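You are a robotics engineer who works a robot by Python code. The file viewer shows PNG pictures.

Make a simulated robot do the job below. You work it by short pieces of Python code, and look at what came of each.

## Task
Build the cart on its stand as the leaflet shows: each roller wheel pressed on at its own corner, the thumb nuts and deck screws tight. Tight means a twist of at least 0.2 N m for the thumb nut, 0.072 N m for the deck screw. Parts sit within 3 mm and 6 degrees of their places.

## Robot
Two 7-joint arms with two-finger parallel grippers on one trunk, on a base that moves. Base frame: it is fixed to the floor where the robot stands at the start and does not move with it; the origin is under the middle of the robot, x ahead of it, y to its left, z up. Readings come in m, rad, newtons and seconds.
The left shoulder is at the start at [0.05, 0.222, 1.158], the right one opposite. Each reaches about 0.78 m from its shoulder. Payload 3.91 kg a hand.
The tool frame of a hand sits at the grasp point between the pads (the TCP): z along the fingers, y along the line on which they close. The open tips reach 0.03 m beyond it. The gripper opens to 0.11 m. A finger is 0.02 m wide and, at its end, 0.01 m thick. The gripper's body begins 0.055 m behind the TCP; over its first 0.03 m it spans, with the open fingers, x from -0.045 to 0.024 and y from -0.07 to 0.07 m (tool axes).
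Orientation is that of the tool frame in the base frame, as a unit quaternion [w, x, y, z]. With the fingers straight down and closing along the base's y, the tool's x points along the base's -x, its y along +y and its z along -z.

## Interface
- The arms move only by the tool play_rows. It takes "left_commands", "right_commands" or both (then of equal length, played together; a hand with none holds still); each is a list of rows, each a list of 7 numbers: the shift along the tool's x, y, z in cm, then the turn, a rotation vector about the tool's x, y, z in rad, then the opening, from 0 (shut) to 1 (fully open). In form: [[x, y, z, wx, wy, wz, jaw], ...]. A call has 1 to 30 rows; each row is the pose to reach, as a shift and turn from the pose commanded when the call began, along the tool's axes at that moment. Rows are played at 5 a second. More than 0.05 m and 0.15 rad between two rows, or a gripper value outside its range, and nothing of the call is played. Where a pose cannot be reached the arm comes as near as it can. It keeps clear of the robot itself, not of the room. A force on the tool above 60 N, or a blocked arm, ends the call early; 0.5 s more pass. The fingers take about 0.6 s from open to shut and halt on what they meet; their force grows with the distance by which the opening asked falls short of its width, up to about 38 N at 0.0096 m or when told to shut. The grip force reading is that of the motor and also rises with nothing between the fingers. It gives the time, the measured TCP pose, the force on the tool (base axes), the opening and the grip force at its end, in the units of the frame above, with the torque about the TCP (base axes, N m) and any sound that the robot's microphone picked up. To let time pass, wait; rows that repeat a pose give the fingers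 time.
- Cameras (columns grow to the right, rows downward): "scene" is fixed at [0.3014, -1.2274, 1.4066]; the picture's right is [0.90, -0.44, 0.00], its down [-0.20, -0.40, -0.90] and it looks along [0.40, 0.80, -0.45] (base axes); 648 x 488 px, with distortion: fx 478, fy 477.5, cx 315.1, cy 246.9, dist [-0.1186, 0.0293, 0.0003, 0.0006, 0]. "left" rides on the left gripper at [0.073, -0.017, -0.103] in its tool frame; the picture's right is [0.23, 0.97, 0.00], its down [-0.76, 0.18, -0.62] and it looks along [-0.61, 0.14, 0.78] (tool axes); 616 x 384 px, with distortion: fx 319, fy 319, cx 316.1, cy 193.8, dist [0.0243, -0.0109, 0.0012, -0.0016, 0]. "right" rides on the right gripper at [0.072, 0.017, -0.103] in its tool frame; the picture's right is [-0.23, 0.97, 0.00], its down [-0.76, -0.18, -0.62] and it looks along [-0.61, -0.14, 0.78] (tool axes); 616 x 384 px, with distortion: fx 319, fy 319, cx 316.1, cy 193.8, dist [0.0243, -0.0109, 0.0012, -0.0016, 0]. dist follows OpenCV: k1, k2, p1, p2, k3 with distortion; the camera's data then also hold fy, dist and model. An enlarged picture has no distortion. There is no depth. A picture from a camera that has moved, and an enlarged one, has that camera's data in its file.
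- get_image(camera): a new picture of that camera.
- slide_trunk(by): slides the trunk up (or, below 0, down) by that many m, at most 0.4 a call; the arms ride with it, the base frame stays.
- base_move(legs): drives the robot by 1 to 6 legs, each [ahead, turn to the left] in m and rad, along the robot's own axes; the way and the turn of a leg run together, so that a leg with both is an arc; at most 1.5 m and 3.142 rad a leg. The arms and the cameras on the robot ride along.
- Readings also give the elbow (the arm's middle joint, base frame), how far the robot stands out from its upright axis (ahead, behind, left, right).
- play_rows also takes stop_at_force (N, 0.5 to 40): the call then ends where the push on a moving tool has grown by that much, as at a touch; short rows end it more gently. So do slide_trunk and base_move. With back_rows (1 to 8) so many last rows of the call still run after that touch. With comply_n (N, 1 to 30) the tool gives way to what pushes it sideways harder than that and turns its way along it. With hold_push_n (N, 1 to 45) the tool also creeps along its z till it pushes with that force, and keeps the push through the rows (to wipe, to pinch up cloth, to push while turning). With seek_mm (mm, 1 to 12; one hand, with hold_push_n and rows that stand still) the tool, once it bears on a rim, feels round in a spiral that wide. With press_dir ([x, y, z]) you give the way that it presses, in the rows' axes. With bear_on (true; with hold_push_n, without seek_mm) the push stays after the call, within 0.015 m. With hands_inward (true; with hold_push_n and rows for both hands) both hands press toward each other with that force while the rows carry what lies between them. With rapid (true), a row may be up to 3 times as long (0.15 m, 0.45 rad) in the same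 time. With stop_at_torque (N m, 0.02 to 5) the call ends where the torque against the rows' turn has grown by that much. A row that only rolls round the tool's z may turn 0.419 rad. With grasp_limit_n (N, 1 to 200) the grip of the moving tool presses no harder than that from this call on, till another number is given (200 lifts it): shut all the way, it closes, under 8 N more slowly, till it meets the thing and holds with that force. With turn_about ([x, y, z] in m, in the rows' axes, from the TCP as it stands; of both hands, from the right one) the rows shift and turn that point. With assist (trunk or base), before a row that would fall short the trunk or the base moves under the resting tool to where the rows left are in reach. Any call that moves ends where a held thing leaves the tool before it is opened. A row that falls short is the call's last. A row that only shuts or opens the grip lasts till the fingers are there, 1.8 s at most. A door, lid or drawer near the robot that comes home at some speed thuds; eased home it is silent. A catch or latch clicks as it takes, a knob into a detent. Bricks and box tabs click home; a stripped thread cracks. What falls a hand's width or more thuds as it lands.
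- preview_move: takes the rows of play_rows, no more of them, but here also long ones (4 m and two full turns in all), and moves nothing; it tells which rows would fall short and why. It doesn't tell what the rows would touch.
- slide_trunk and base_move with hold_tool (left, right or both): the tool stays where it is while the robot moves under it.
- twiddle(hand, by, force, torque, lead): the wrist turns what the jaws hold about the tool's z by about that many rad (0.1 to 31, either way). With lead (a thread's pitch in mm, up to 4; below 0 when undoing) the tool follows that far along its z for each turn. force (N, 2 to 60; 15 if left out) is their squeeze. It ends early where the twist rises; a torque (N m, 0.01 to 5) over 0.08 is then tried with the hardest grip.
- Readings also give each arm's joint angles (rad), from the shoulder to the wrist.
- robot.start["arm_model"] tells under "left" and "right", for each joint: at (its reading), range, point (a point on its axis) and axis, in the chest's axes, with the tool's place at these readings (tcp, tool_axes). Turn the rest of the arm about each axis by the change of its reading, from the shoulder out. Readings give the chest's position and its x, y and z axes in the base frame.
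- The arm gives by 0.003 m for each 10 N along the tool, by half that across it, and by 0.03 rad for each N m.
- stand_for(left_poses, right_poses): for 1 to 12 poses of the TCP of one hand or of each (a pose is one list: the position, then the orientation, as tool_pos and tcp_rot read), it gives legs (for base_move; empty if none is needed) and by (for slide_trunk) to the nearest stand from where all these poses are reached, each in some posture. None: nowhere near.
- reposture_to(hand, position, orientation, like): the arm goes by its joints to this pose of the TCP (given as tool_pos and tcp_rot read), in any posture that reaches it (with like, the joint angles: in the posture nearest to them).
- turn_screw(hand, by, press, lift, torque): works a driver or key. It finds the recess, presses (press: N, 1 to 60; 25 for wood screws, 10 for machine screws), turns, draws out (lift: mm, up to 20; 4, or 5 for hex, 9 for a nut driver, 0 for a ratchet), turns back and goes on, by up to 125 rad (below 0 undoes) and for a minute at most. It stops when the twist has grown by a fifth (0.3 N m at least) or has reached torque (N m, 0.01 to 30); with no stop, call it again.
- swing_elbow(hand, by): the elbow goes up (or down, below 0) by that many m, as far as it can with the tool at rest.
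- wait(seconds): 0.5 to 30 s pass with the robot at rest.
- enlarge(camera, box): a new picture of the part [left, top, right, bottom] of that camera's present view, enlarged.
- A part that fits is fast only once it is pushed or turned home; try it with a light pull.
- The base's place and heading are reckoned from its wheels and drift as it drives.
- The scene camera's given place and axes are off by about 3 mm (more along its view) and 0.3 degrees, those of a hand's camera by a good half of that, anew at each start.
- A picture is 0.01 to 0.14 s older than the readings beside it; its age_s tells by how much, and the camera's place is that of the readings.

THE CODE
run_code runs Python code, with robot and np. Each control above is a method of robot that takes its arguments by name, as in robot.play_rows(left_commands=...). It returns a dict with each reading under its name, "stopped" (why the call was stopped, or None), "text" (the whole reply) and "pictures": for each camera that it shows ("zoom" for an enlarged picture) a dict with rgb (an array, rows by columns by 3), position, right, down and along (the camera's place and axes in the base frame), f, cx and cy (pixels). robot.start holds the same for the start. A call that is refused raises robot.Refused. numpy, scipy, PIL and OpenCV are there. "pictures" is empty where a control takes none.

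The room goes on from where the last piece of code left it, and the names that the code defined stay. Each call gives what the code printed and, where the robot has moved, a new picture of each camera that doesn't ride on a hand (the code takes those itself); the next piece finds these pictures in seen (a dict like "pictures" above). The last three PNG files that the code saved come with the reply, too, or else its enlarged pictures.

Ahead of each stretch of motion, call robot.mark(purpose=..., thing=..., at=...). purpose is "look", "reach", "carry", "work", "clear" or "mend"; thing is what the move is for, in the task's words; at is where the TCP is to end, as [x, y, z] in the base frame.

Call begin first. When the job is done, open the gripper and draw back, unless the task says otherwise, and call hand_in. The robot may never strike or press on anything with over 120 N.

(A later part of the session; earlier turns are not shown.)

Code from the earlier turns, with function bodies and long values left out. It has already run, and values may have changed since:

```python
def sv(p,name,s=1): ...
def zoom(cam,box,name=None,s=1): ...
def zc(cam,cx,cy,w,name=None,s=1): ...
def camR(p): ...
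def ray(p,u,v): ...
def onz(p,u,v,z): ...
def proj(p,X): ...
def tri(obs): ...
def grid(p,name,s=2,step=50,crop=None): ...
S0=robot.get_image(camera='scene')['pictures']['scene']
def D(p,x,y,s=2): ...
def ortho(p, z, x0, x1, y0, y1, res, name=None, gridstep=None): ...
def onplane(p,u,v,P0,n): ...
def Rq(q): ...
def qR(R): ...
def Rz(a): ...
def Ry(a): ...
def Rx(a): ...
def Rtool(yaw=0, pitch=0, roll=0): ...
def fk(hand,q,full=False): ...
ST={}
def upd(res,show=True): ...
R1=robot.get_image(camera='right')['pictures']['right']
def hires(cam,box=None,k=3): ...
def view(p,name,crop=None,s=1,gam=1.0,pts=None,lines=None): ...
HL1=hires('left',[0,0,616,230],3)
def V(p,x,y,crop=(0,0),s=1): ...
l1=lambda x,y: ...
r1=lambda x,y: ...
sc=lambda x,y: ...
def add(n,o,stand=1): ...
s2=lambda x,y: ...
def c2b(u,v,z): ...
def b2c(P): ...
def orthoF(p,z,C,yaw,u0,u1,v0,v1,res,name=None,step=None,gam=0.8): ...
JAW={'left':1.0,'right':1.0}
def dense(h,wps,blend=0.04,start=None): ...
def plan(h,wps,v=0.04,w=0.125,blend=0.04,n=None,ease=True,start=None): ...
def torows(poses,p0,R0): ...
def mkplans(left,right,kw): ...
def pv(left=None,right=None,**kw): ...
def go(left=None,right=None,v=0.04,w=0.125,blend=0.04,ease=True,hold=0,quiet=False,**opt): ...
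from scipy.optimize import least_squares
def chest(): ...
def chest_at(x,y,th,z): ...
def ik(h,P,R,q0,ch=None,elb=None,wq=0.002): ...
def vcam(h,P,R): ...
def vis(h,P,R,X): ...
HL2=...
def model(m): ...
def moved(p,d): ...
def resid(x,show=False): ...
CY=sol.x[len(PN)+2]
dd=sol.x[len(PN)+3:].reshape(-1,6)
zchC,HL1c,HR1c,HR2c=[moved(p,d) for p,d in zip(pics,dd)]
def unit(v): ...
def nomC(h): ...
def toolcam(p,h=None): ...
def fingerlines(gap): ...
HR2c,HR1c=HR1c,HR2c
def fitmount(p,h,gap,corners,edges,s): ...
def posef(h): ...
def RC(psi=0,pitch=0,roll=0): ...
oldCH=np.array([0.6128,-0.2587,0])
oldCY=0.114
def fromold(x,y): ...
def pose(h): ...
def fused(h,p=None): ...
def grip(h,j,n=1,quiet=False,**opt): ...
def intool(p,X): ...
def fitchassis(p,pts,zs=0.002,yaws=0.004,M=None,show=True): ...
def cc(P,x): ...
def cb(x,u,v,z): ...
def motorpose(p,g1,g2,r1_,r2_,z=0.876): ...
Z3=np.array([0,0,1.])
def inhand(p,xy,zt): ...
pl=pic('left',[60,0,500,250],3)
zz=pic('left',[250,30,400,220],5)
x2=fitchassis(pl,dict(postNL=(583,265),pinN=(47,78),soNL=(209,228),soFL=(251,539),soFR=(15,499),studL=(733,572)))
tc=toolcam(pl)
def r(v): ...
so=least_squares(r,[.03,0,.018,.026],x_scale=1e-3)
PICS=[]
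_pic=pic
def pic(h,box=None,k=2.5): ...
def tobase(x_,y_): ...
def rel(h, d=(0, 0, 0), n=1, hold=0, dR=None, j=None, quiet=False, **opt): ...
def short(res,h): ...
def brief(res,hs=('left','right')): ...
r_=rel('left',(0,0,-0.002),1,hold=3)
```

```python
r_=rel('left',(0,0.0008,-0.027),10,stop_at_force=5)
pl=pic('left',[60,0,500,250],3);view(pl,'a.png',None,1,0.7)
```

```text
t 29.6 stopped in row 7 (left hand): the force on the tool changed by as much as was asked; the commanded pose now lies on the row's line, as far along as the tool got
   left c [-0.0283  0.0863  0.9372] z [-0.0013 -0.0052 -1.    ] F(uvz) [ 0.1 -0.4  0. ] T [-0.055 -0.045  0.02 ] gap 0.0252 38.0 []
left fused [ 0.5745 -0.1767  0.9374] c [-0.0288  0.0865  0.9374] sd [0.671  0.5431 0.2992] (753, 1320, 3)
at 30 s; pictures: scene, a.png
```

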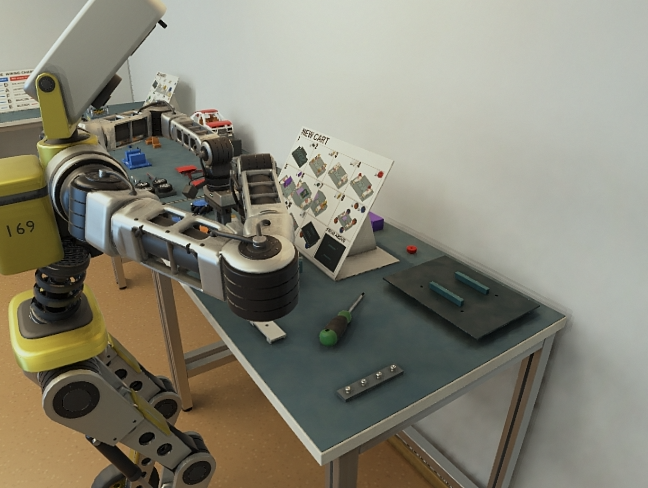

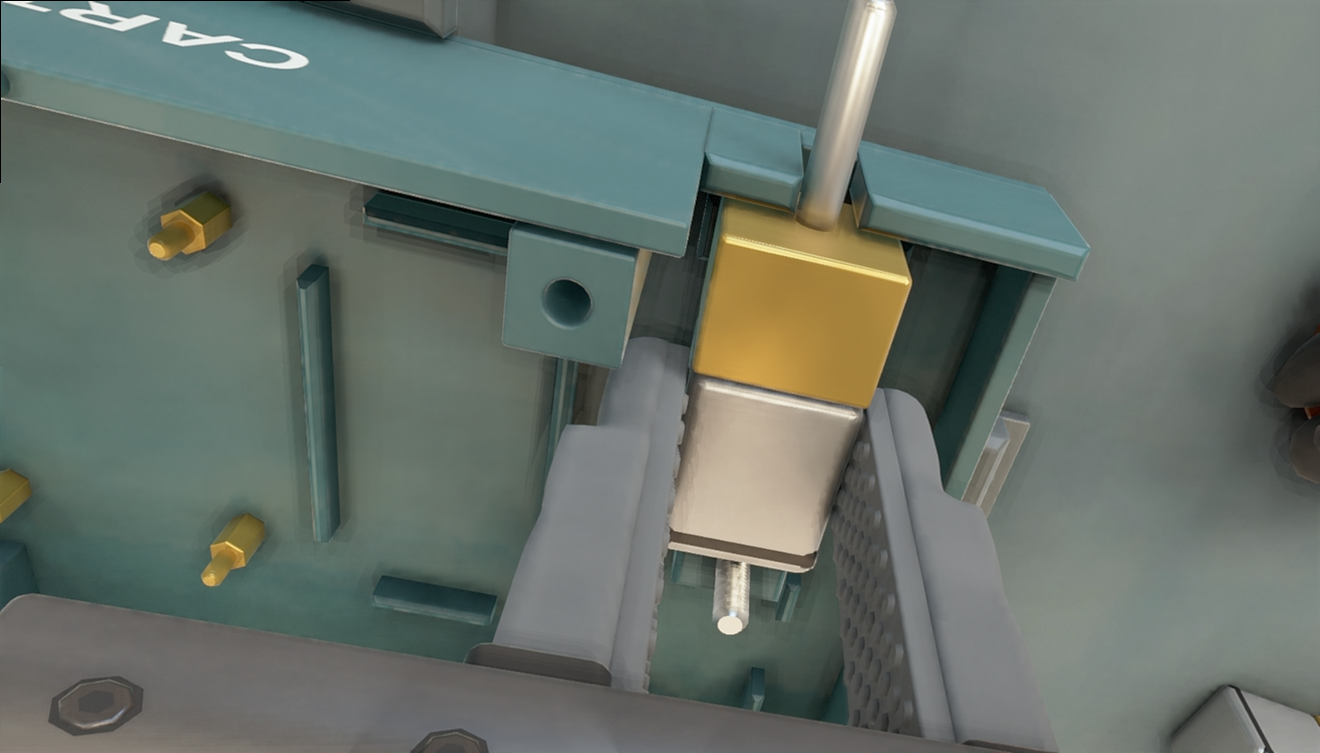

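```python
P,R=pose('left')
r_=go(left=[(P+Rz(CY)@[-0.0004,0.0009,-0.0005],),(P+Rz(CY)@[-0.0004,0.0009,-0.0145],)],v=0.003,blend=0.0003,stop_at_force=9)
pl=pic('left',[60,0,500,250],3);view(pl,'a.png',None,1,0.7)
```

```text
t 30.9 stopped in row 4 (left hand): the force on the tool changed by as much as was asked; the commanded pose now lies on the row's line, as far along as the tool got
   left c [-0.0286  0.0869  0.9359] z [-0.0032 -0.0051 -1.    ] F(uvz) [-0.9 -0.5 -0.2] T [-0.004 -0.04   0.03 ] gap 0.0252 38.4 []
      q [1.588, 0.586, -1.7, 2.053, -1.611, 1.454, -1.67] elb [-0.0755  0.3731  1.1582]
left fused [ 0.5741 -0.1762  0.9363] c [-0.029   0.0871  0.9363] sd [0.6851 0.7358 0.8242] (753, 1320, 3)
at 31 s; pictures: scene, a.png
```

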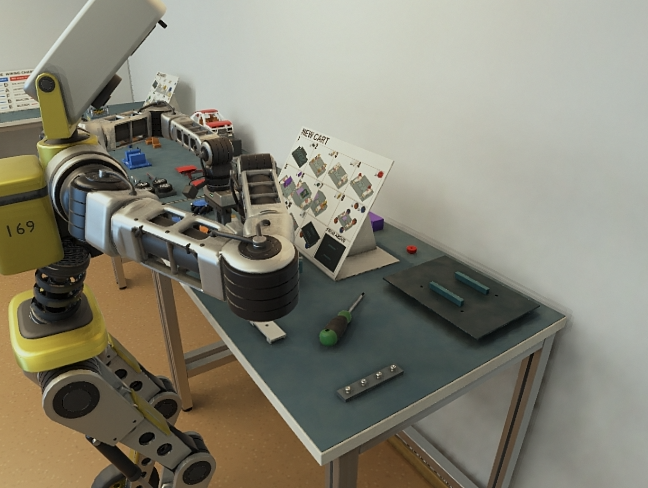

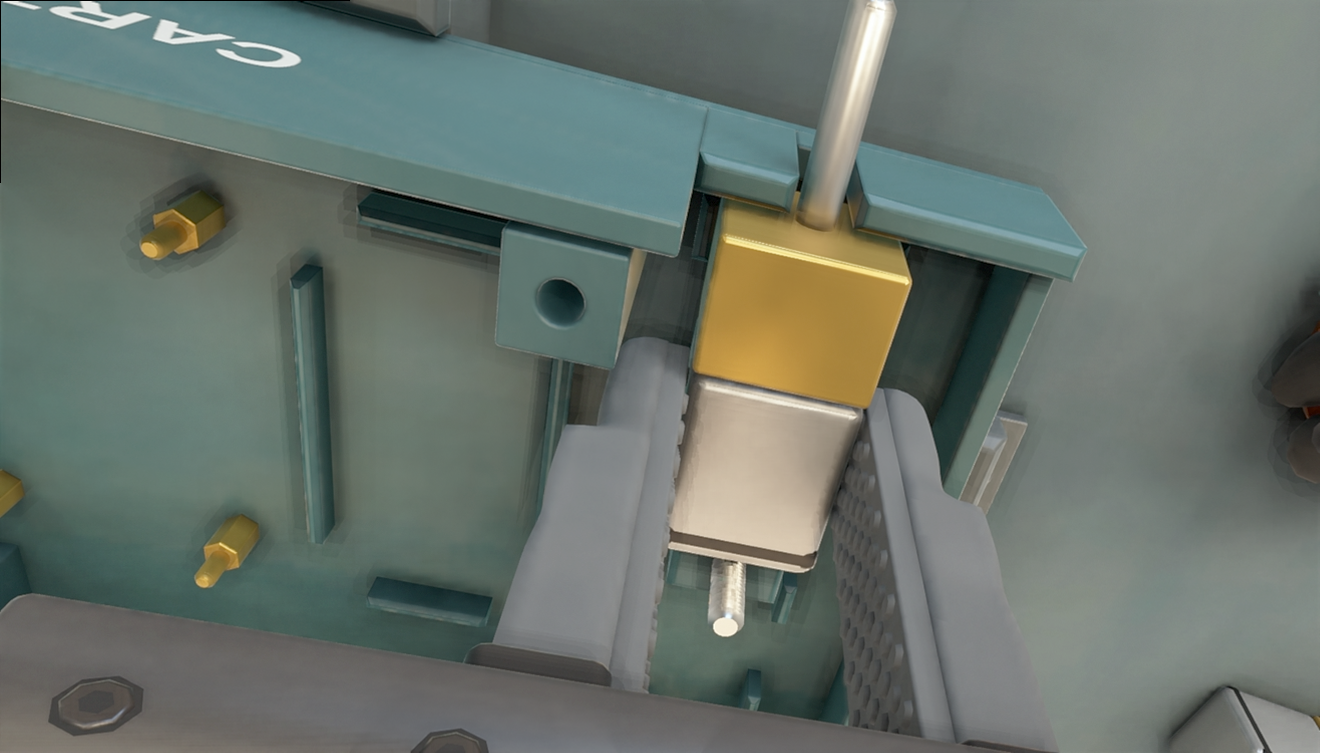

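```python
r_=rel('left',(0,0,-0.0025),1,hold=3)
F=Rz(-CY)@np.array(ST['left_mean force'])+[0,0,1.3];T=Rz(-CY)@np.array(ST['left_torque'])
print(F,T,'contact u,v from TCP',(-0.045*F[0]-T[1])/F[2],(T[0]-0.045*F[1])/F[2])
zz=pic('left',[250,30,400,220],5);view(zz,'a.png',None,1.0,0.55)
```

```text
t 31.8 
   left c [-0.0281  0.0878  0.9338] z [-0.0021 -0.0057 -1.    ] F(uvz) [-0.6  0.6 -1.5] T [-0.012 -0.019 -0.01 ] gap 0.0252 38.2 [('left_mean force', [0.11, 0.32, -1.04]), ('right_mean force', [-0.27, 0.05, -0.24])]
[0.1425 0.3069 0.26  ] [-0.012  -0.0189 -0.01  ] contact u,v from TCP 0.04785532593547667 -0.0993357794027415
left fused [ 0.5747 -0.1753  0.9338] c [-0.0284  0.0879  0.9338] sd [0.539  0.6792 0.4618] (951, 751, 3)
at 32 s; pictures: scene, a.png
```

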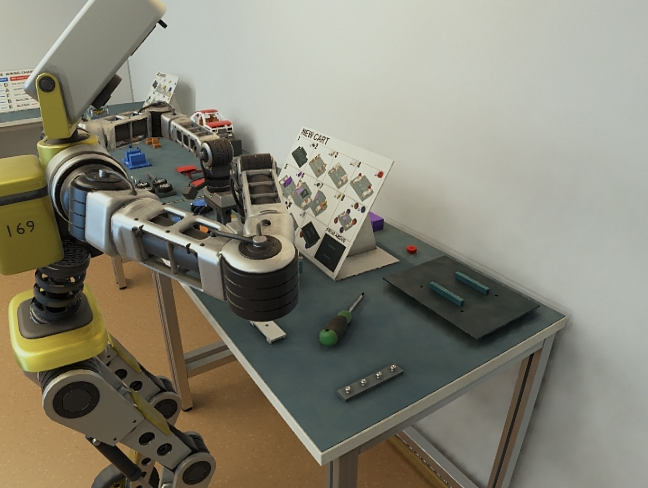

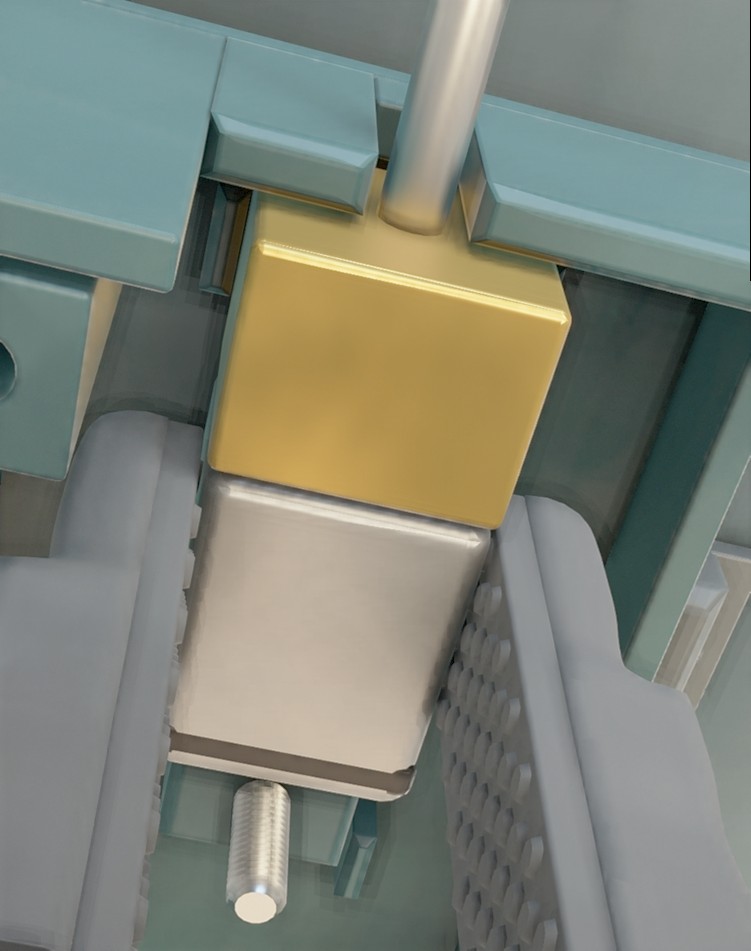

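```python
r_=rel('left',(0,0,-0.0105),4,stop_at_force=12)
```

```text
t 32.9 
   left c [-0.0303  0.088   0.9263] z [ 0.0031 -0.0002 -1.    ] F(uvz) [-0.9  2.1  5.6] T [ 0.162 -0.087  0.03 ] gap 0.0252 38.3 []
at 33 s; pictures: scene
```

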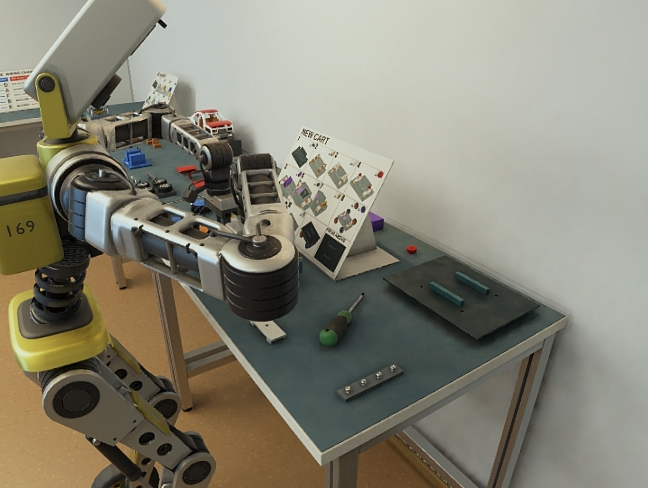

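```python
ZT=0.850
robot.mark(purpose='clear',thing='motor',at=c2b(-0.03,0.088,0.985).tolist())
rel('left',(0,0,0.002),1,j=0.30,quiet=True)
P,R=pose('left')
robot.mark(purpose='reach',thing='motor',at=c2b(0.0653,0.2506,0.8935).tolist())
go(left=[(P+[0,0,.06],),(c2b(0.063,0.245,0.965),RC(1.40),0.4)],blend=0.025)
pl=pic('left',[100,0,520,230],2.5);view(pl,'a.png',None,1,0.8)
```

```text
t 36.7 
   left c [0.0629 0.2447 0.9672] z [ 0.001  0.003 -1.   ] F(uvz) [ 0.2 -0.8 -0.1] T [ 0.009 -0.011  0.   ] gap 0.0435 0.0 []
      q [1.656, 0.925, -1.677, 1.785, -1.532, 1.524, -0.89] elb [-0.1448  0.4493  1.1719]
left fused [ 0.6488 -0.0092  0.9673] c [0.0625 0.2454 0.9673] sd [0.6333 0.9329 0.0899] (578, 1051, 3)
at 37 s; pictures: scene, a.png
```

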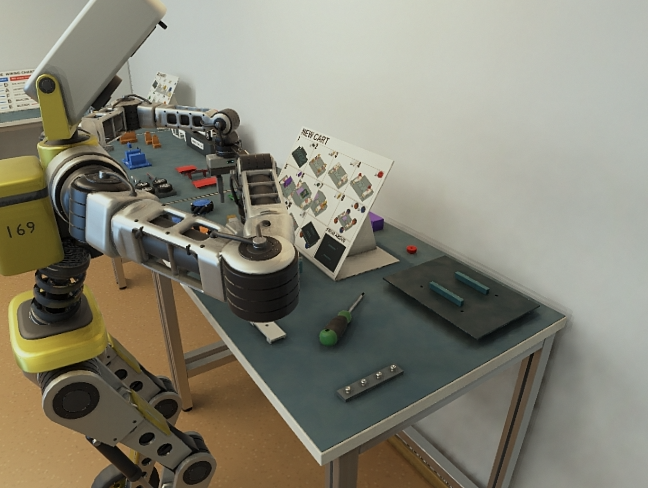

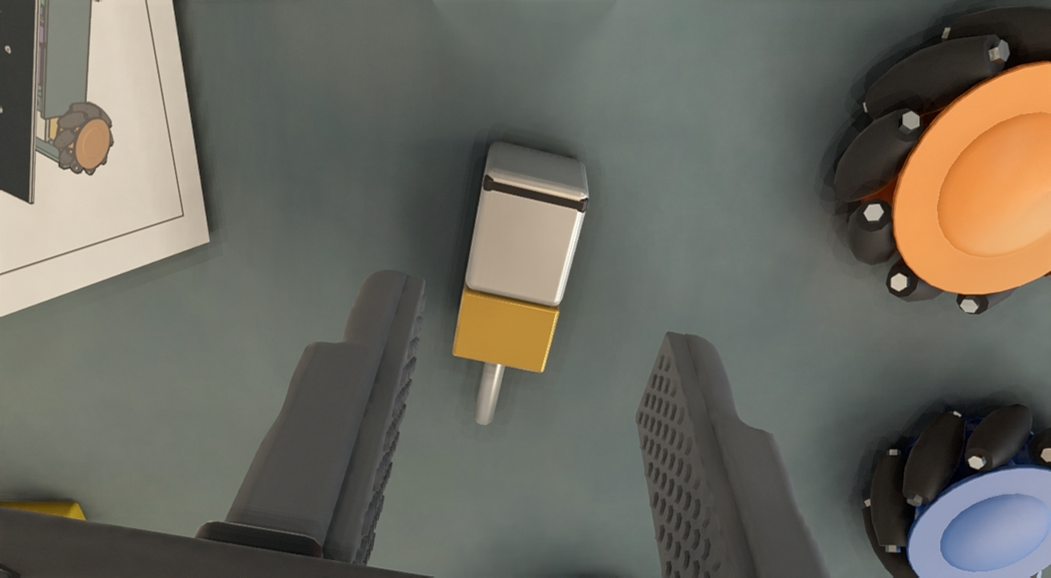

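```python
fA,dA=motorpose(pl,(453,355),(544,373),(484,182),(588,205),0.8755)
gA=fA-dA*0.031; gA[2]=0.8935; yA=np.arctan2(dA[1],dA[0])
go(left=[(gA+[0,0,.035],Rtool(yA),0.38),(gA,)],v=0.025)
grip('left',0)
pl=pic('left',[220,60,420,250],3);view(pl,'a.png',None,1.2,0.8)
robot.mark(purpose='carry',thing='motor',at=c2b(0.030,0.0877,0.925).tolist())
P,R=pose('left')
go(left=[(P+[0,0,.085],),(c2b(0.035,0.12,0.975),RC(0.15)),(c2b(0.030,0.0872,0.960),RC(0))],v=0.04,blend=0.03)
pl2=pic('left',[60,0,500,250],3);view(pl2,'b.png',None,1,0.7)
```

```text
front [0.0719 0.2845 0.8755] ring [0.0638 0.237  0.8755] len 0.04812563055807834 w 0.02572144785586043 0.02564916101145389 head 1.4030730666271678
t 37.9 
   left c [0.0669 0.2522 0.8926] z [-0.0003  0.0006 -1.    ] F(uvz) [ 0.1 -0.  -0.6] T [0.022 0.018 0.01 ] gap 0.0417 0.1 []
      q [1.529, 0.911, -1.756, 1.73, -1.632, 1.361, -0.918] elb [-0.1383  0.4436  1.1449]
t 38.7 
   left c [0.0666 0.2518 0.8927] z [-0.0004  0.0005 -1.    ] F(uvz) [0.4 0.1 0. ] T [-0.01   0.001 -0.01 ] gap 0.0254 37.4 [('left_mean force', [-0.38, 0.13, -0.1]), ('right_mean force', [0.02, 0.0, -0.13])]
      q [1.529, 0.911, -1.756, 1.731, -1.632, 1.361, -0.915] elb [-0.1383  0.4436  1.1449]
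left fused [ 0.6519 -0.0022  0.8928] c [0.0663 0.252  0.8928] sd [0.5947 0.7839 0.3557] (571, 616, 3)
t 42.1 
   left c [0.0309 0.0874 0.9583] z [ 0.002  -0.0018 -1.    ] F(uvz) [-0.1 -0.1 -1.2] T [-0.009  0.011 -0.01 ] gap 0.0254 38.6 []
      q [1.618, 0.536, -1.658, 1.824, -1.548, 1.496, -1.855] elb [-0.0705  0.3562  1.1699]
left fused [ 0.6333 -0.1697  0.9589] c [0.0305 0.0874 0.9589] sd [0.6115 0.1406 0.9456] (753, 1320, 3)
at 42 s; pictures: scene, a.png, b.png
```

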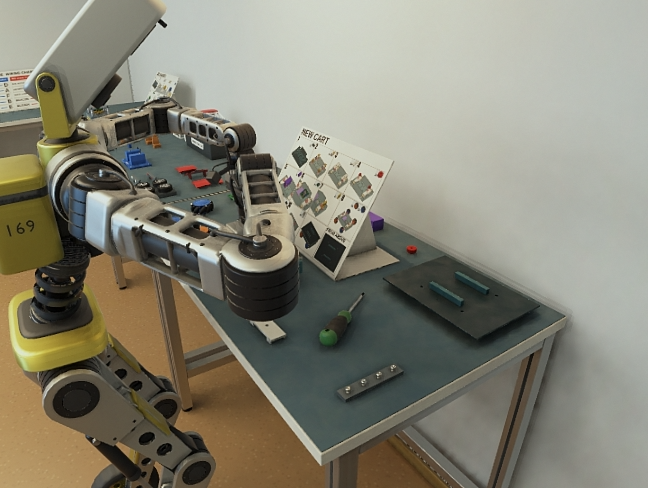

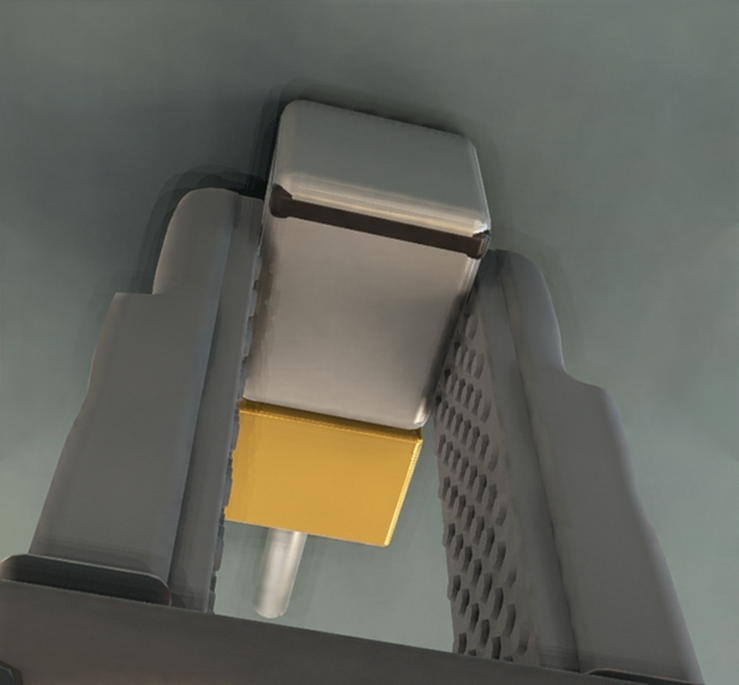

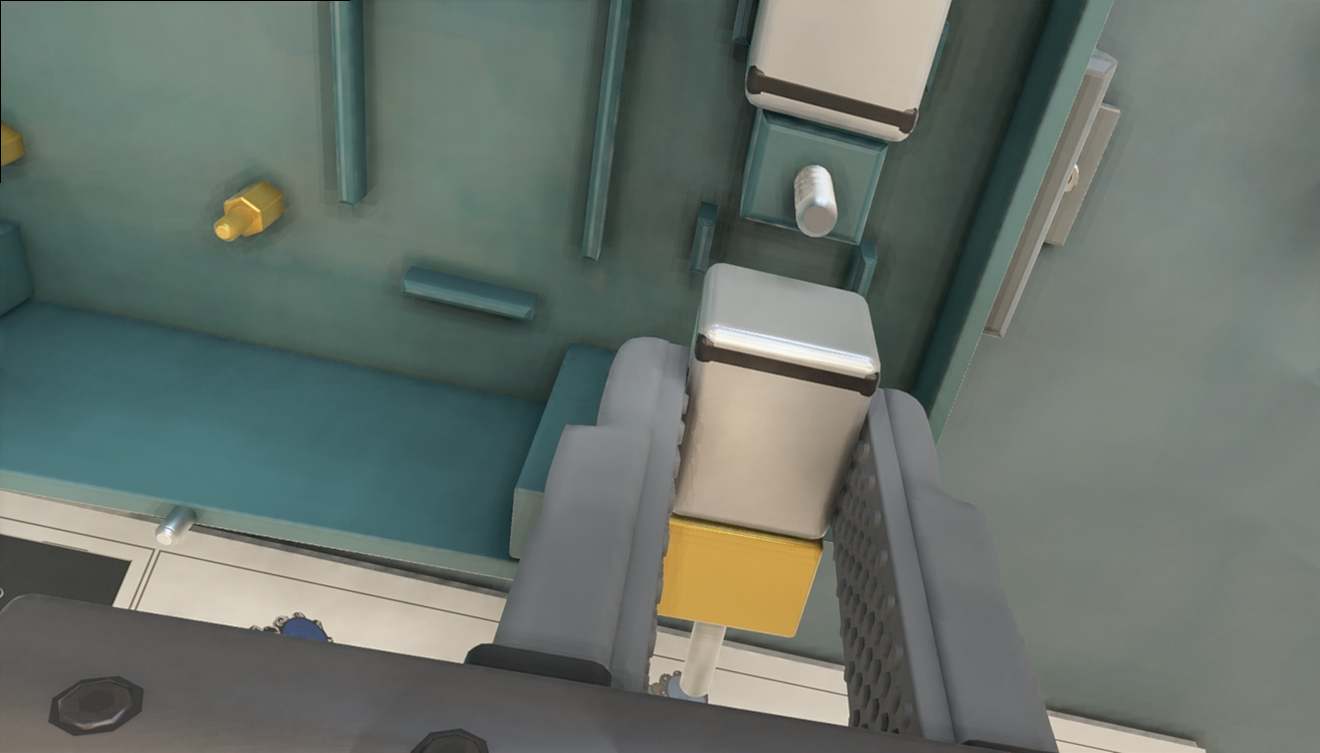

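```python
x=fitchassis(pl2,dict(studL=(817,220),soFL=(224,231),pinF=(165,538),pbFL=(570,343)))
print('TCP',cc(pl2['P'],x))
print('ring B',[cc(onz(pl2,*xy,0.9070+x[2]),x) for xy in[(748,80),(917,120)]])
print('block',[cc(onz(pl2,*xy,0.9045+x[2]),x) for xy in[(757,109),(889,143),(862,245),(739,217)]])
print('ribs',[cc(onz(pl2,*xy,0.892+x[2]),x) for xy in[(717,215),(708,270),(858,255)]])
print('held',[inhand(pl2,xy,0.0178) for xy in[(696,348),(879,383),(660,614),(794,637)]])
```

```text
chassis offset (u,v,z) mm [ 0.3194  0.0449 -0.3904] yaw -0.0019 res [-0.4 -0.6 -0.2  0.9 -0.7 -1.1  1.6  1.3 -0.2 -0.5]
TCP [0.03   0.0874 0.9593]
ring B [array([-0.0121,  0.0747,  0.907 ]), array([-0.0126,  0.1004,  0.907 ])]
block [array([-0.008 ,  0.0769,  0.9045]), array([-0.008 ,  0.0978,  0.9045]), array([0.008 , 0.0983, 0.9045]), array([0.0082, 0.0777, 0.9045])]
ribs [array([0.0128, 0.0744, 0.892 ]), array([0.0227, 0.0748, 0.892 ]), array([0.0139, 0.1003, 0.892 ])]
held [array([ 0.0154, -0.0132,  0.0178]), array([0.016 , 0.0123, 0.0178]), array([-0.0323, -0.0105,  0.0178]), array([-0.0322,  0.0123,  0.0178])]
at 42 s; pictures: none, as the robot has not moved
```

```python
r_=go(left=[(cb(x,0.0281,0.0877,0.9565),RC(x[3])),(cb(x,0.0281,0.0877,0.9232),)],v=0.004,blend=0.001,stop_at_force=14)
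print(cc(pose('left')[0],x))
pl2=pic('left',[150,0,450,250],3);view(pl2,'b.png',None,1,0.7)
```

```text
t 43.9 stopped in row 6 (left hand): the force on the tool changed by as much as was asked; the commanded pose now lies on the row's line, as far along as the tool got
   left c [0.0297 0.0876 0.9494] z [ 0.0022  0.0005 -1.    ] F(uvz) [-0.1  0.6 -1.2] T [0.001 0.01  0.01 ] gap 0.0254 37.9 []
      q [1.602, 0.538, -1.667, 1.826, -1.567, 1.485, -1.855] elb [-0.0701  0.3611  1.1653]
[0.0292 0.0876 0.9498]
left fused [ 0.6321 -0.1696  0.9497] c [0.0293 0.0876 0.9497] sd [0.6841 0.884  0.5065] (754, 903, 3)
at 44 s; pictures: scene, b.png
```

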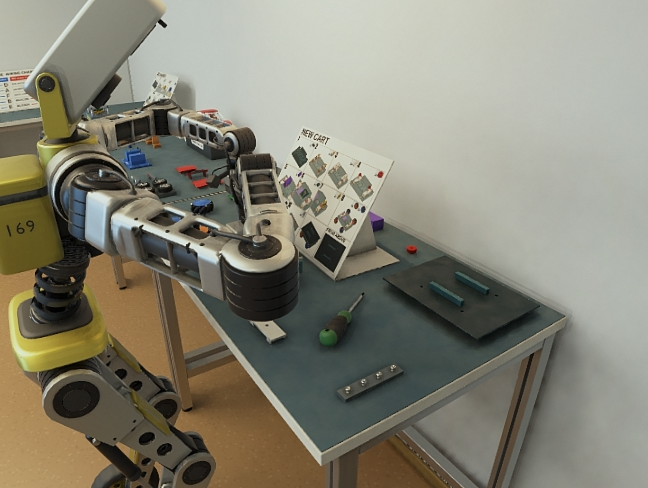

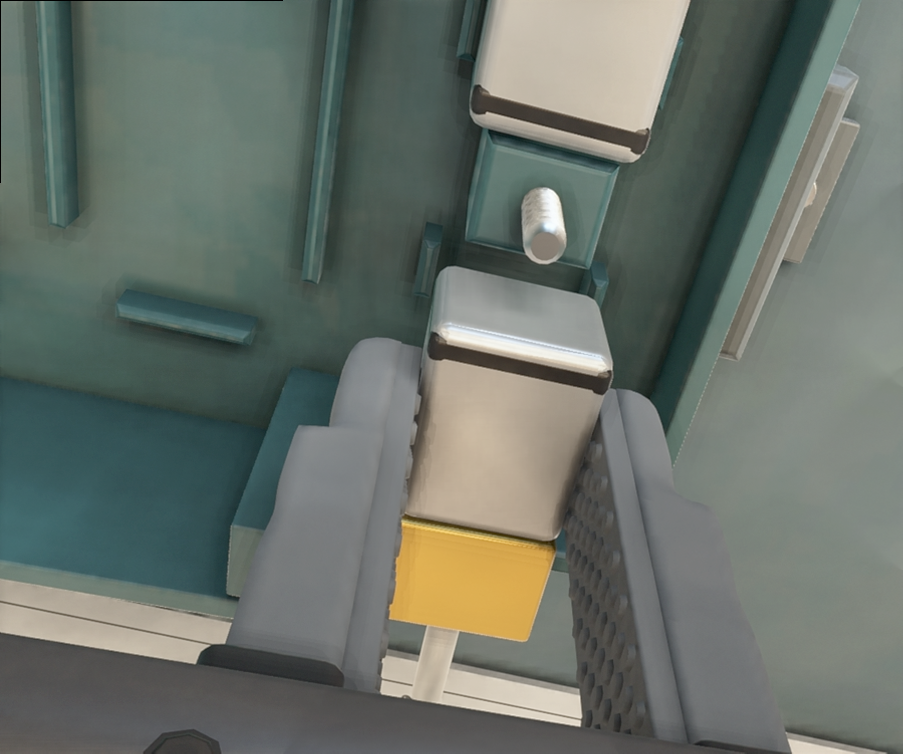

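```python
r_=rel('left',(-0.0016,0,0.0003),1)
print(cc(pose('left')[0],x))
pl2=pic('left',[150,0,450,250],3);view(pl2,'b.png',None,1,0.7)
```

```text
t 44.2 
   left c [0.0285 0.0879 0.95  ] z [ 0.0019  0.0004 -1.    ] F(uvz) [-0.  -0.2 -1.4] T [-0.016  0.042  0.02 ] gap 0.0254 38.0 []
[0.028  0.0879 0.9504]
left fused [ 0.6311 -0.1699  0.9502] c [0.0282 0.0874 0.9502] sd [0.3609 0.8273 0.7547] (754, 903, 3)
at 44 s; pictures: scene, b.png
```

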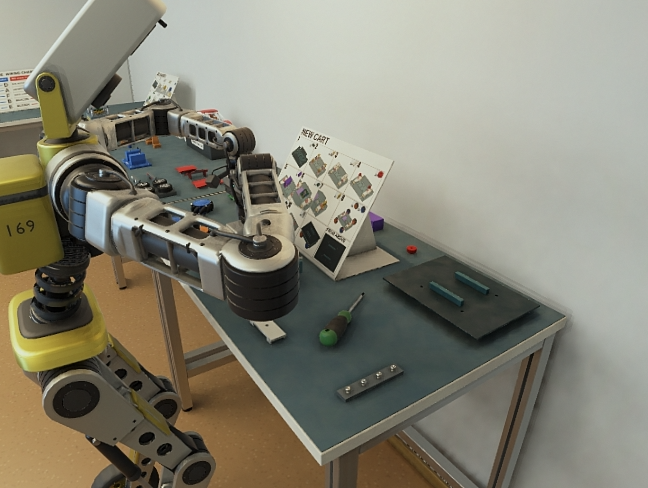

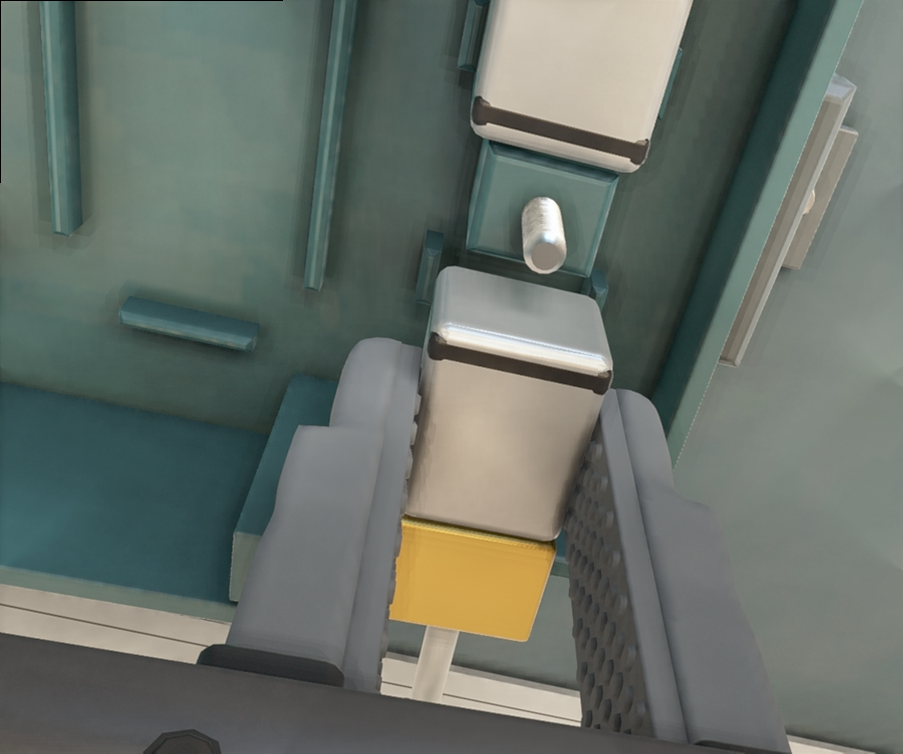

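```python
r_=rel('left',(-0.0002,0,-0.027),9,stop_at_force=12)
print(cc(pose('left')[0],x))
```

```text
t 46.3 
   left c [0.0279 0.0876 0.9251] z [ 0.0015  0.     -1.    ] F(uvz) [-0.9 -0.4  1.3] T [0.047 0.065 0.   ] gap 0.0254 37.5 []
[0.0274 0.0876 0.9255]
at 46 s; pictures: scene
```

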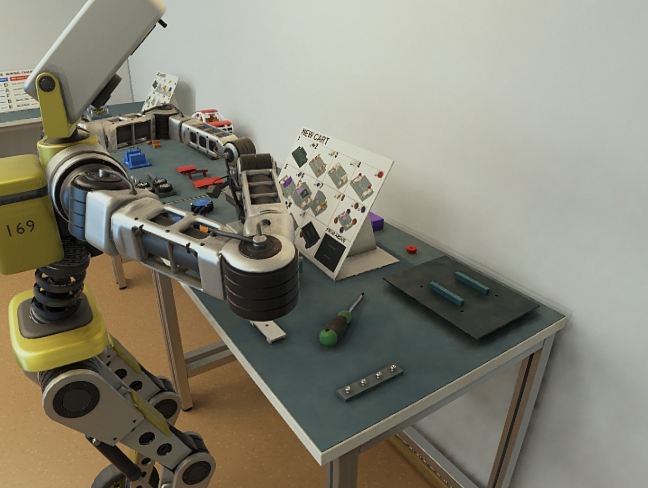

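```python
DS=dd[0]
def sc_(p): return moved(p,DS)
zb=sc_(zc('scene',385,235,90)); f=lambda x_,y_,z:b2c(onz(*D(zb,x_,y_,1.6),z))
print('bat bottom',f(380,353,ZT),f(494,323,ZT))
for z in(0.88,0.885,0.89): print('bat top',f(383,233,z),f(500,205,z),f(340,120,z))
print('nut1',f(823,539,0.860),f(823,539,0.862),f(766,545,.86),f(880,545,.86),'bottom front',f(825,603,ZT))
print('base corner',f(686,686,0.852),'rib foot',f(420,547,0.852),f(80,645,0.852),'table back',f(500,232,ZT),f(1030,500,ZT),'wall',f(530,215,ZT))
rf=onz(*D(zb,420,547,1.6),0.852);print('rib edge top',b2c(onplane(*D(zb,331,140,1.6),rf,Rz(CY)@[0.03,1,0])))
S0c=sc_(S0);BLc=onz(S0c,260,219,ZT);BRc=onz(S0c,335,280,ZT);e=unit(BLc-BRc)
print('leaflet',b2c(BLc),b2c(BRc),b2c(onplane(S0c,302,127,BLc,e)),b2c(onplane(S0c,394,161,BRc,e)))
print('leaflet by hands',b2c(onz(pl if False else PICS[-6],208,242,ZT)) if False else '',b2c(onz(HR2c,651,473,ZT)),b2c(onz(HL1c,*l1(74,371)[1:],ZT)))
zd=sc_(zc('scene',450,280,200)); f=lambda x_,y_,z:b2c(onz(*D(zd,x_,y_,1.8),z))
for z in(0.87,0.88): print('deck',z,[f(*xy,z) for xy in[(185,419),(539,294),(1098,583),(724,770)]],'holes',[f(*xy,z) for xy in[(404,469),(638,613),(838,523),(597,393),(497,546)]])
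print('deck by right cam',[b2c(onz(*D(R1,*xy),z)) for xy in[(456,483),(815,424)] for z in(.87,.88)])
for n,(x_,y_,z) in dict(motD_gear=(612,345,.875),motD_rear=(610,376,.875),wheelO2=(478,288,.874),nut2=(150,228,.86),sensA=(493,106,.89),sensB=(473,208,.89),baseCorner=(287,203,.852),edgeLow=(211,0,.88),wallA=(135,266,.85),wallB=(655,412,.85),wallA2=(130,281,.85)).items(): print(n,b2c(onz(HL2,x_,y_,z)))
print('edge',b2c(onz(S0c,321,452,ZT)),b2c(onz(S0c,147,235,ZT)))
```

```text
bat bottom [0.3823 0.0103 0.85  ] [0.4175 0.0088 0.85  ]
bat top [0.3848 0.0146 0.88  ] [0.4202 0.0125 0.88  ] [0.4221 0.0779 0.88  ]
bat top [0.3773 0.0057 0.885 ] [0.4123 0.0036 0.885 ] [0.4141 0.0684 0.885 ]
bat top [ 0.3697 -0.0032  0.89  ] [ 0.4044 -0.0053  0.89  ] [0.4062 0.0589 0.89  ]
nut1 [ 0.3878 -0.1399  0.86  ] [ 0.3848 -0.1428  0.862 ] [ 0.3749 -0.1352  0.86  ] [ 0.3964 -0.1491  0.86  ] bottom front [ 0.3804 -0.1496  0.85  ]
base corner [ 0.3249 -0.1652  0.852 ] rib foot [ 0.3196 -0.0813  0.852 ] [ 0.2261 -0.0779  0.852 ] table back [0.4561 0.0522 0.85  ] [ 0.4569 -0.1367  0.85  ] wall [0.4699 0.0565 0.85  ]
rib edge top [ 0.288  -0.0803  0.9589]
leaflet [0.1565 0.2663 0.85  ] [ 0.1379 -0.1517  0.85  ] [0.3039 0.2598 1.1091] [ 0.2883 -0.1584  1.111 ]
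leaflet by hands  [ 0.1359 -0.1586  0.85  ] [ 0.1347 -0.1604  0.85  ]
deck 0.87 [array([ 0.2144, -0.2296,  0.87  ]), array([ 0.4142, -0.23  ,  0.87  ]), array([ 0.4137, -0.4997,  0.87  ]), array([ 0.2137, -0.4997,  0.87  ])] holes [array([ 0.2604, -0.3055,  0.87  ]), array([ 0.26  , -0.4226,  0.87  ]), array([ 0.3687, -0.4224,  0.87  ]), array([ 0.3685, -0.3047,  0.87  ]), array([ 0.2503, -0.3643,  0.87  ])]
deck 0.88 [array([ 0.2026, -0.2426,  0.88  ]), array([ 0.3988, -0.243 ,  0.88  ]), array([ 0.3983, -0.5077,  0.88  ]), array([ 0.202 , -0.5077,  0.88  ])] holes [array([ 0.2478, -0.3171,  0.88  ]), array([ 0.2475, -0.432 ,  0.88  ]), array([ 0.3541, -0.4319,  0.88  ]), array([ 0.354 , -0.3163,  0.88  ]), array([ 0.2379, -0.3748,  0.88  ])]
deck by right cam [array([ 0.2096, -0.5079,  0.87  ]), array([ 0.2001, -0.5016,  0.88  ]), array([ 0.2112, -0.238 ,  0.87  ]), array([ 0.2016, -0.2397,  0.88  ])]
motD_gear [0.3638 0.4796 0.875 ]
motD_rear [0.3999 0.4881 0.875 ]
wheelO2 [0.348  0.3793 0.874 ]
nut2 [0.402  0.1624 0.86  ]
sensA [0.1968 0.3723 0.89  ]
sensB [0.2657 0.3703 0.89  ]
baseCorner [0.3475 0.25   0.852 ]
edgeLow [0.2034 0.2389 0.88  ]
wallA [0.4616 0.1354 0.85  ]
wallB [0.4634 0.5441 0.85  ]
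wallA2 [0.4817 0.1275 0.85  ]
edge [-0.1576 -0.5405  0.85  ] [-0.1638  0.3409  0.85  ]
at 46 s; pictures: 253_zoom.png, 254_zoom.png
```

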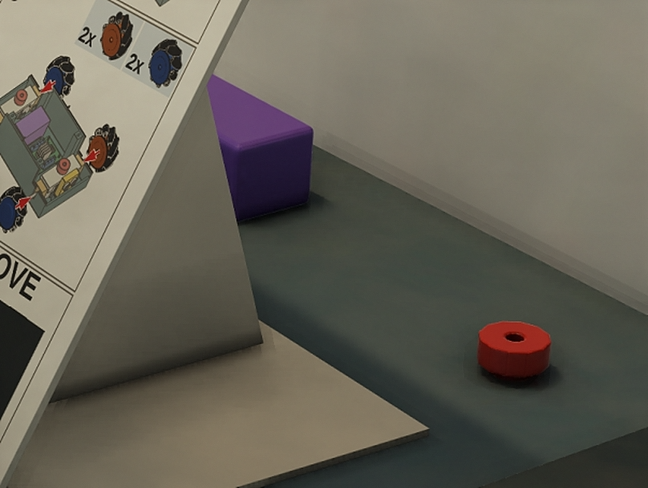

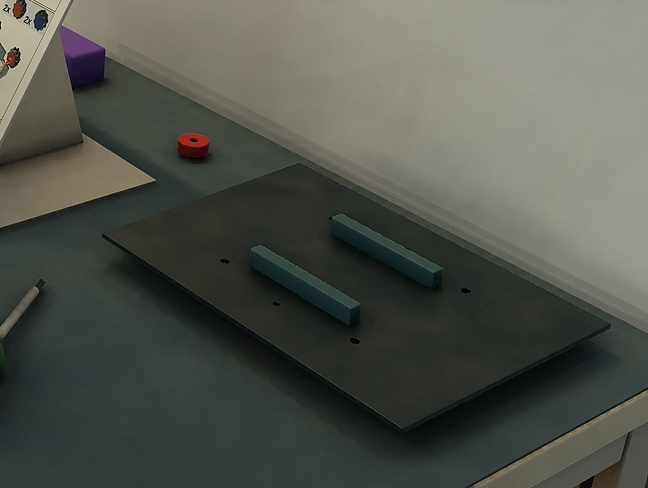

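```python
LB0=np.array([0.139,-0.160,0.85]);LB1=np.array([0.157,0.262,0.85]);LT0=np.array([0.290,-0.166,1.109]);
def dleaf(X):
    X=np.atleast_2d(X);a=LB1-LB0;b=LT0-LB0
    s=np.clip((X-LB0)@a/(a@a),0,1);t=np.clip((X-LB0)@b/(b@b),0,1)
    return np.linalg.norm(X-(LB0+s[:,None]*a+t[:,None]*b),axis=1)
def bestclear(Sh,Wr):
    d=np.linalg.norm(Wr-Sh);a,b=0.2983,0.2887
    if d>0.583: return None
    n=(Wr-Sh)/d;x_=(a*a-b*b+d*d)/(2*d);r=np.sqrt(a*a-x_*x_);up=unit(Z3-n*n[2]);sd=np.cross(up,n);out=[]
    for ph in np.radians(np.arange(-90,91,10)):
        E=Sh+n*x_+r*(np.cos(ph)*up+np.sin(ph)*sd);out.append((dleaf(Wr+np.linspace(0,1,30)[:,None]*(E-Wr)).min(),np.degrees(ph)))
    return max(out)
for n,T in dict(nut2=(0.402,0.162,0.882),nut1=(0.388,-0.140,0.882),bat=(0.40,0.047,0.901)).items():
    for su in(-0.10,-0.115,-0.13):
        print(n,su,[(round(sv_,2),)+tuple(np.round(bestclear(np.array([su,sv_,1.24]),np.array(T)+[0,0,.19]) or (0,0),3).tolist()) for sv_ in (T[1]+np.array([-.2,-.15,-.1,-.05,0,.05,.1,.15,.2])).tolist()])
for tilt in(10,20,30):
    Wr=np.array([0.402,0.162+0.22*np.sin(np.radians(tilt)),0.852+0.22*np.cos(np.radians(tilt))])
    print('nut2 tilt',tilt,[(sv_,)+tuple(np.round(bestclear(np.array([-0.115,sv_,1.24]),Wr) or (0,0),3).tolist()) for sv_ in(0.15,0.2,0.25,0.3,0.35,0.4)])
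```

```text
nut2 -0.1 [(-0.04, 0.027, -20.0), (0.01, 0.036, -10.0), (0.06, 0.04, -10.0), (0.11, 0.042, -10.0), (0.16, 0.043, 0.0), (0.21, 0.041, 0.0), (0.26, 0.039, 10.0), (0.31, 0.034, 10.0), (0.36, 0.026, 10.0)]
nut2 -0.115 [(-0.04, 0.015, -20.0), (0.01, 0.027, -10.0), (0.06, 0.032, -10.0), (0.11, 0.035, -10.0), (0.16, 0.036, 0.0), (0.21, 0.034, 0.0), (0.26, 0.031, 10.0), (0.31, 0.026, 10.0), (0.36, 0.013, 10.0)]
nut2 -0.13 [(-0.04, 0, 0), (0.01, 0.014, -10.0), (0.06, 0.023, -10.0), (0.11, 0.027, -10.0), (0.16, 0.028, 0.0), (0.21, 0.026, 0.0), (0.26, 0.022, 10.0), (0.31, 0.014, 0.0), (0.36, 0, 0)]
nut1 -0.1 [(-0.34, 0.049, -90.0), (-0.29, 0.048, -90.0), (-0.24, 0.045, -10.0), (-0.19, 0.047, -10.0), (-0.14, 0.047, 0.0), (-0.09, 0.046, 0.0), (-0.04, 0.044, 10.0), (0.01, 0.04, 10.0), (0.06, 0.033, 10.0)]
nut1 -0.115 [(-0.34, 0.04, -90.0), (-0.29, 0.041, -90.0), (-0.24, 0.039, -10.0), (-0.19, 0.041, -10.0), (-0.14, 0.041, 0.0), (-0.09, 0.04, 0.0), (-0.04, 0.038, 10.0), (0.01, 0.033, 10.0), (0.06, 0.024, 10.0)]
nut1 -0.13 [(-0.34, 0.029, -90.0), (-0.29, 0.033, -90.0), (-0.24, 0.031, -10.0), (-0.19, 0.034, -10.0), (-0.14, 0.034, 0.0), (-0.09, 0.033, 0.0), (-0.04, 0.03, 10.0), (0.01, 0.024, 10.0), (0.06, 0.011, 10.0)]
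bat -0.1 [(-0.15, 0.046, -20.0), (-0.1, 0.052, -10.0), (-0.05, 0.056, -10.0), (-0.0, 0.057, -10.0), (0.05, 0.058, 0.0), (0.1, 0.057, 0.0), (0.15, 0.055, 10.0), (0.2, 0.051, 10.0), (0.25, 0.044, 10.0)]
bat -0.115 [(-0.15, 0.036, -10.0), (-0.1, 0.045, -10.0), (-0.05, 0.049, -10.0), (-0.0, 0.051, -10.0), (0.05, 0.052, 0.0), (0.1, 0.051, 0.0), (0.15, 0.048, 10.0), (0.2, 0.044, 10.0), (0.25, 0.034, 10.0)]
bat -0.13 [(-0.15, 0, 0), (-0.1, 0.036, -10.0), (-0.05, 0.042, -10.0), (-0.0, 0.045, -10.0), (0.05, 0.045, 0.0), (0.1, 0.044, 0.0), (0.15, 0.041, 0.0), (0.2, 0.034, 10.0), (0.25, 0, 0)]
nut2 tilt 10 [(0.15, 0.031, -10.0), (0.2, 0.032, 0.0), (0.25, 0.031, 0.0), (0.3, 0.028, 10.0), (0.35, 0.022, 10.0), (0.4, 0.009, 10.0)]
nut2 tilt 20 [(0.15, 0.021, -10.0), (0.2, 0.024, 0.0), (0.25, 0.024, 90.0), (0.3, 0.032, 90.0), (0.35, 0.037, 90.0), (0.4, 0.037, 90.0)]
nut2 tilt 30 [(0.15, 0.022, 80.0), (0.2, 0.037, 90.0), (0.25, 0.05, 90.0), (0.3, 0.059, 90.0), (0.35, 0.065, 90.0), (0.4, 0.068, 90.0)]
at 46 s; pictures: none, as the robot has not moved
```

```python
robot.mark(purpose='clear',thing='motor',at=c2b(0.0,0.16,1.02).tolist())
rel('left',(0,0,0.001),1,j=0.30,quiet=True)
P,R=pose('left')
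go(left=[(P+[0,0,.07],),(c2b(-0.02,0.17,1.03),RC(0.3),0.4)],blend=0.03)
pl=pic('left',[0,0,450,230],2.2);view(pl,'b.png',None,1,0.7)
p=pic('right',[100,0,560,240],2.5);view(p,'a.png',None,1,0.85)
```

```text
t 48.5 
   left c [-0.0212  0.1713  1.0317] z [ 0.0027  0.0012 -1.    ] F(uvz) [0.3 0.4 0.4] T [-0.021 -0.008 -0.02 ] gap 0.0442 0.0 []
      q [1.777, 0.866, -1.571, 2.103, -1.379, 1.637, -1.597] elb [-0.1321  0.4344  1.2016]
left fused [ 0.5728 -0.0919  1.0321] c [-0.0216  0.171   1.0321] sd [0.738  0.4491 0.6327] (509, 989, 3)
right fused [ 0.5508 -0.5016  0.9795] c [-0.086  -0.2342  0.9795] sd [0.3077 0.384  0.2989] (602, 1151, 3)
at 48 s; pictures: scene, b.png, a.png
```

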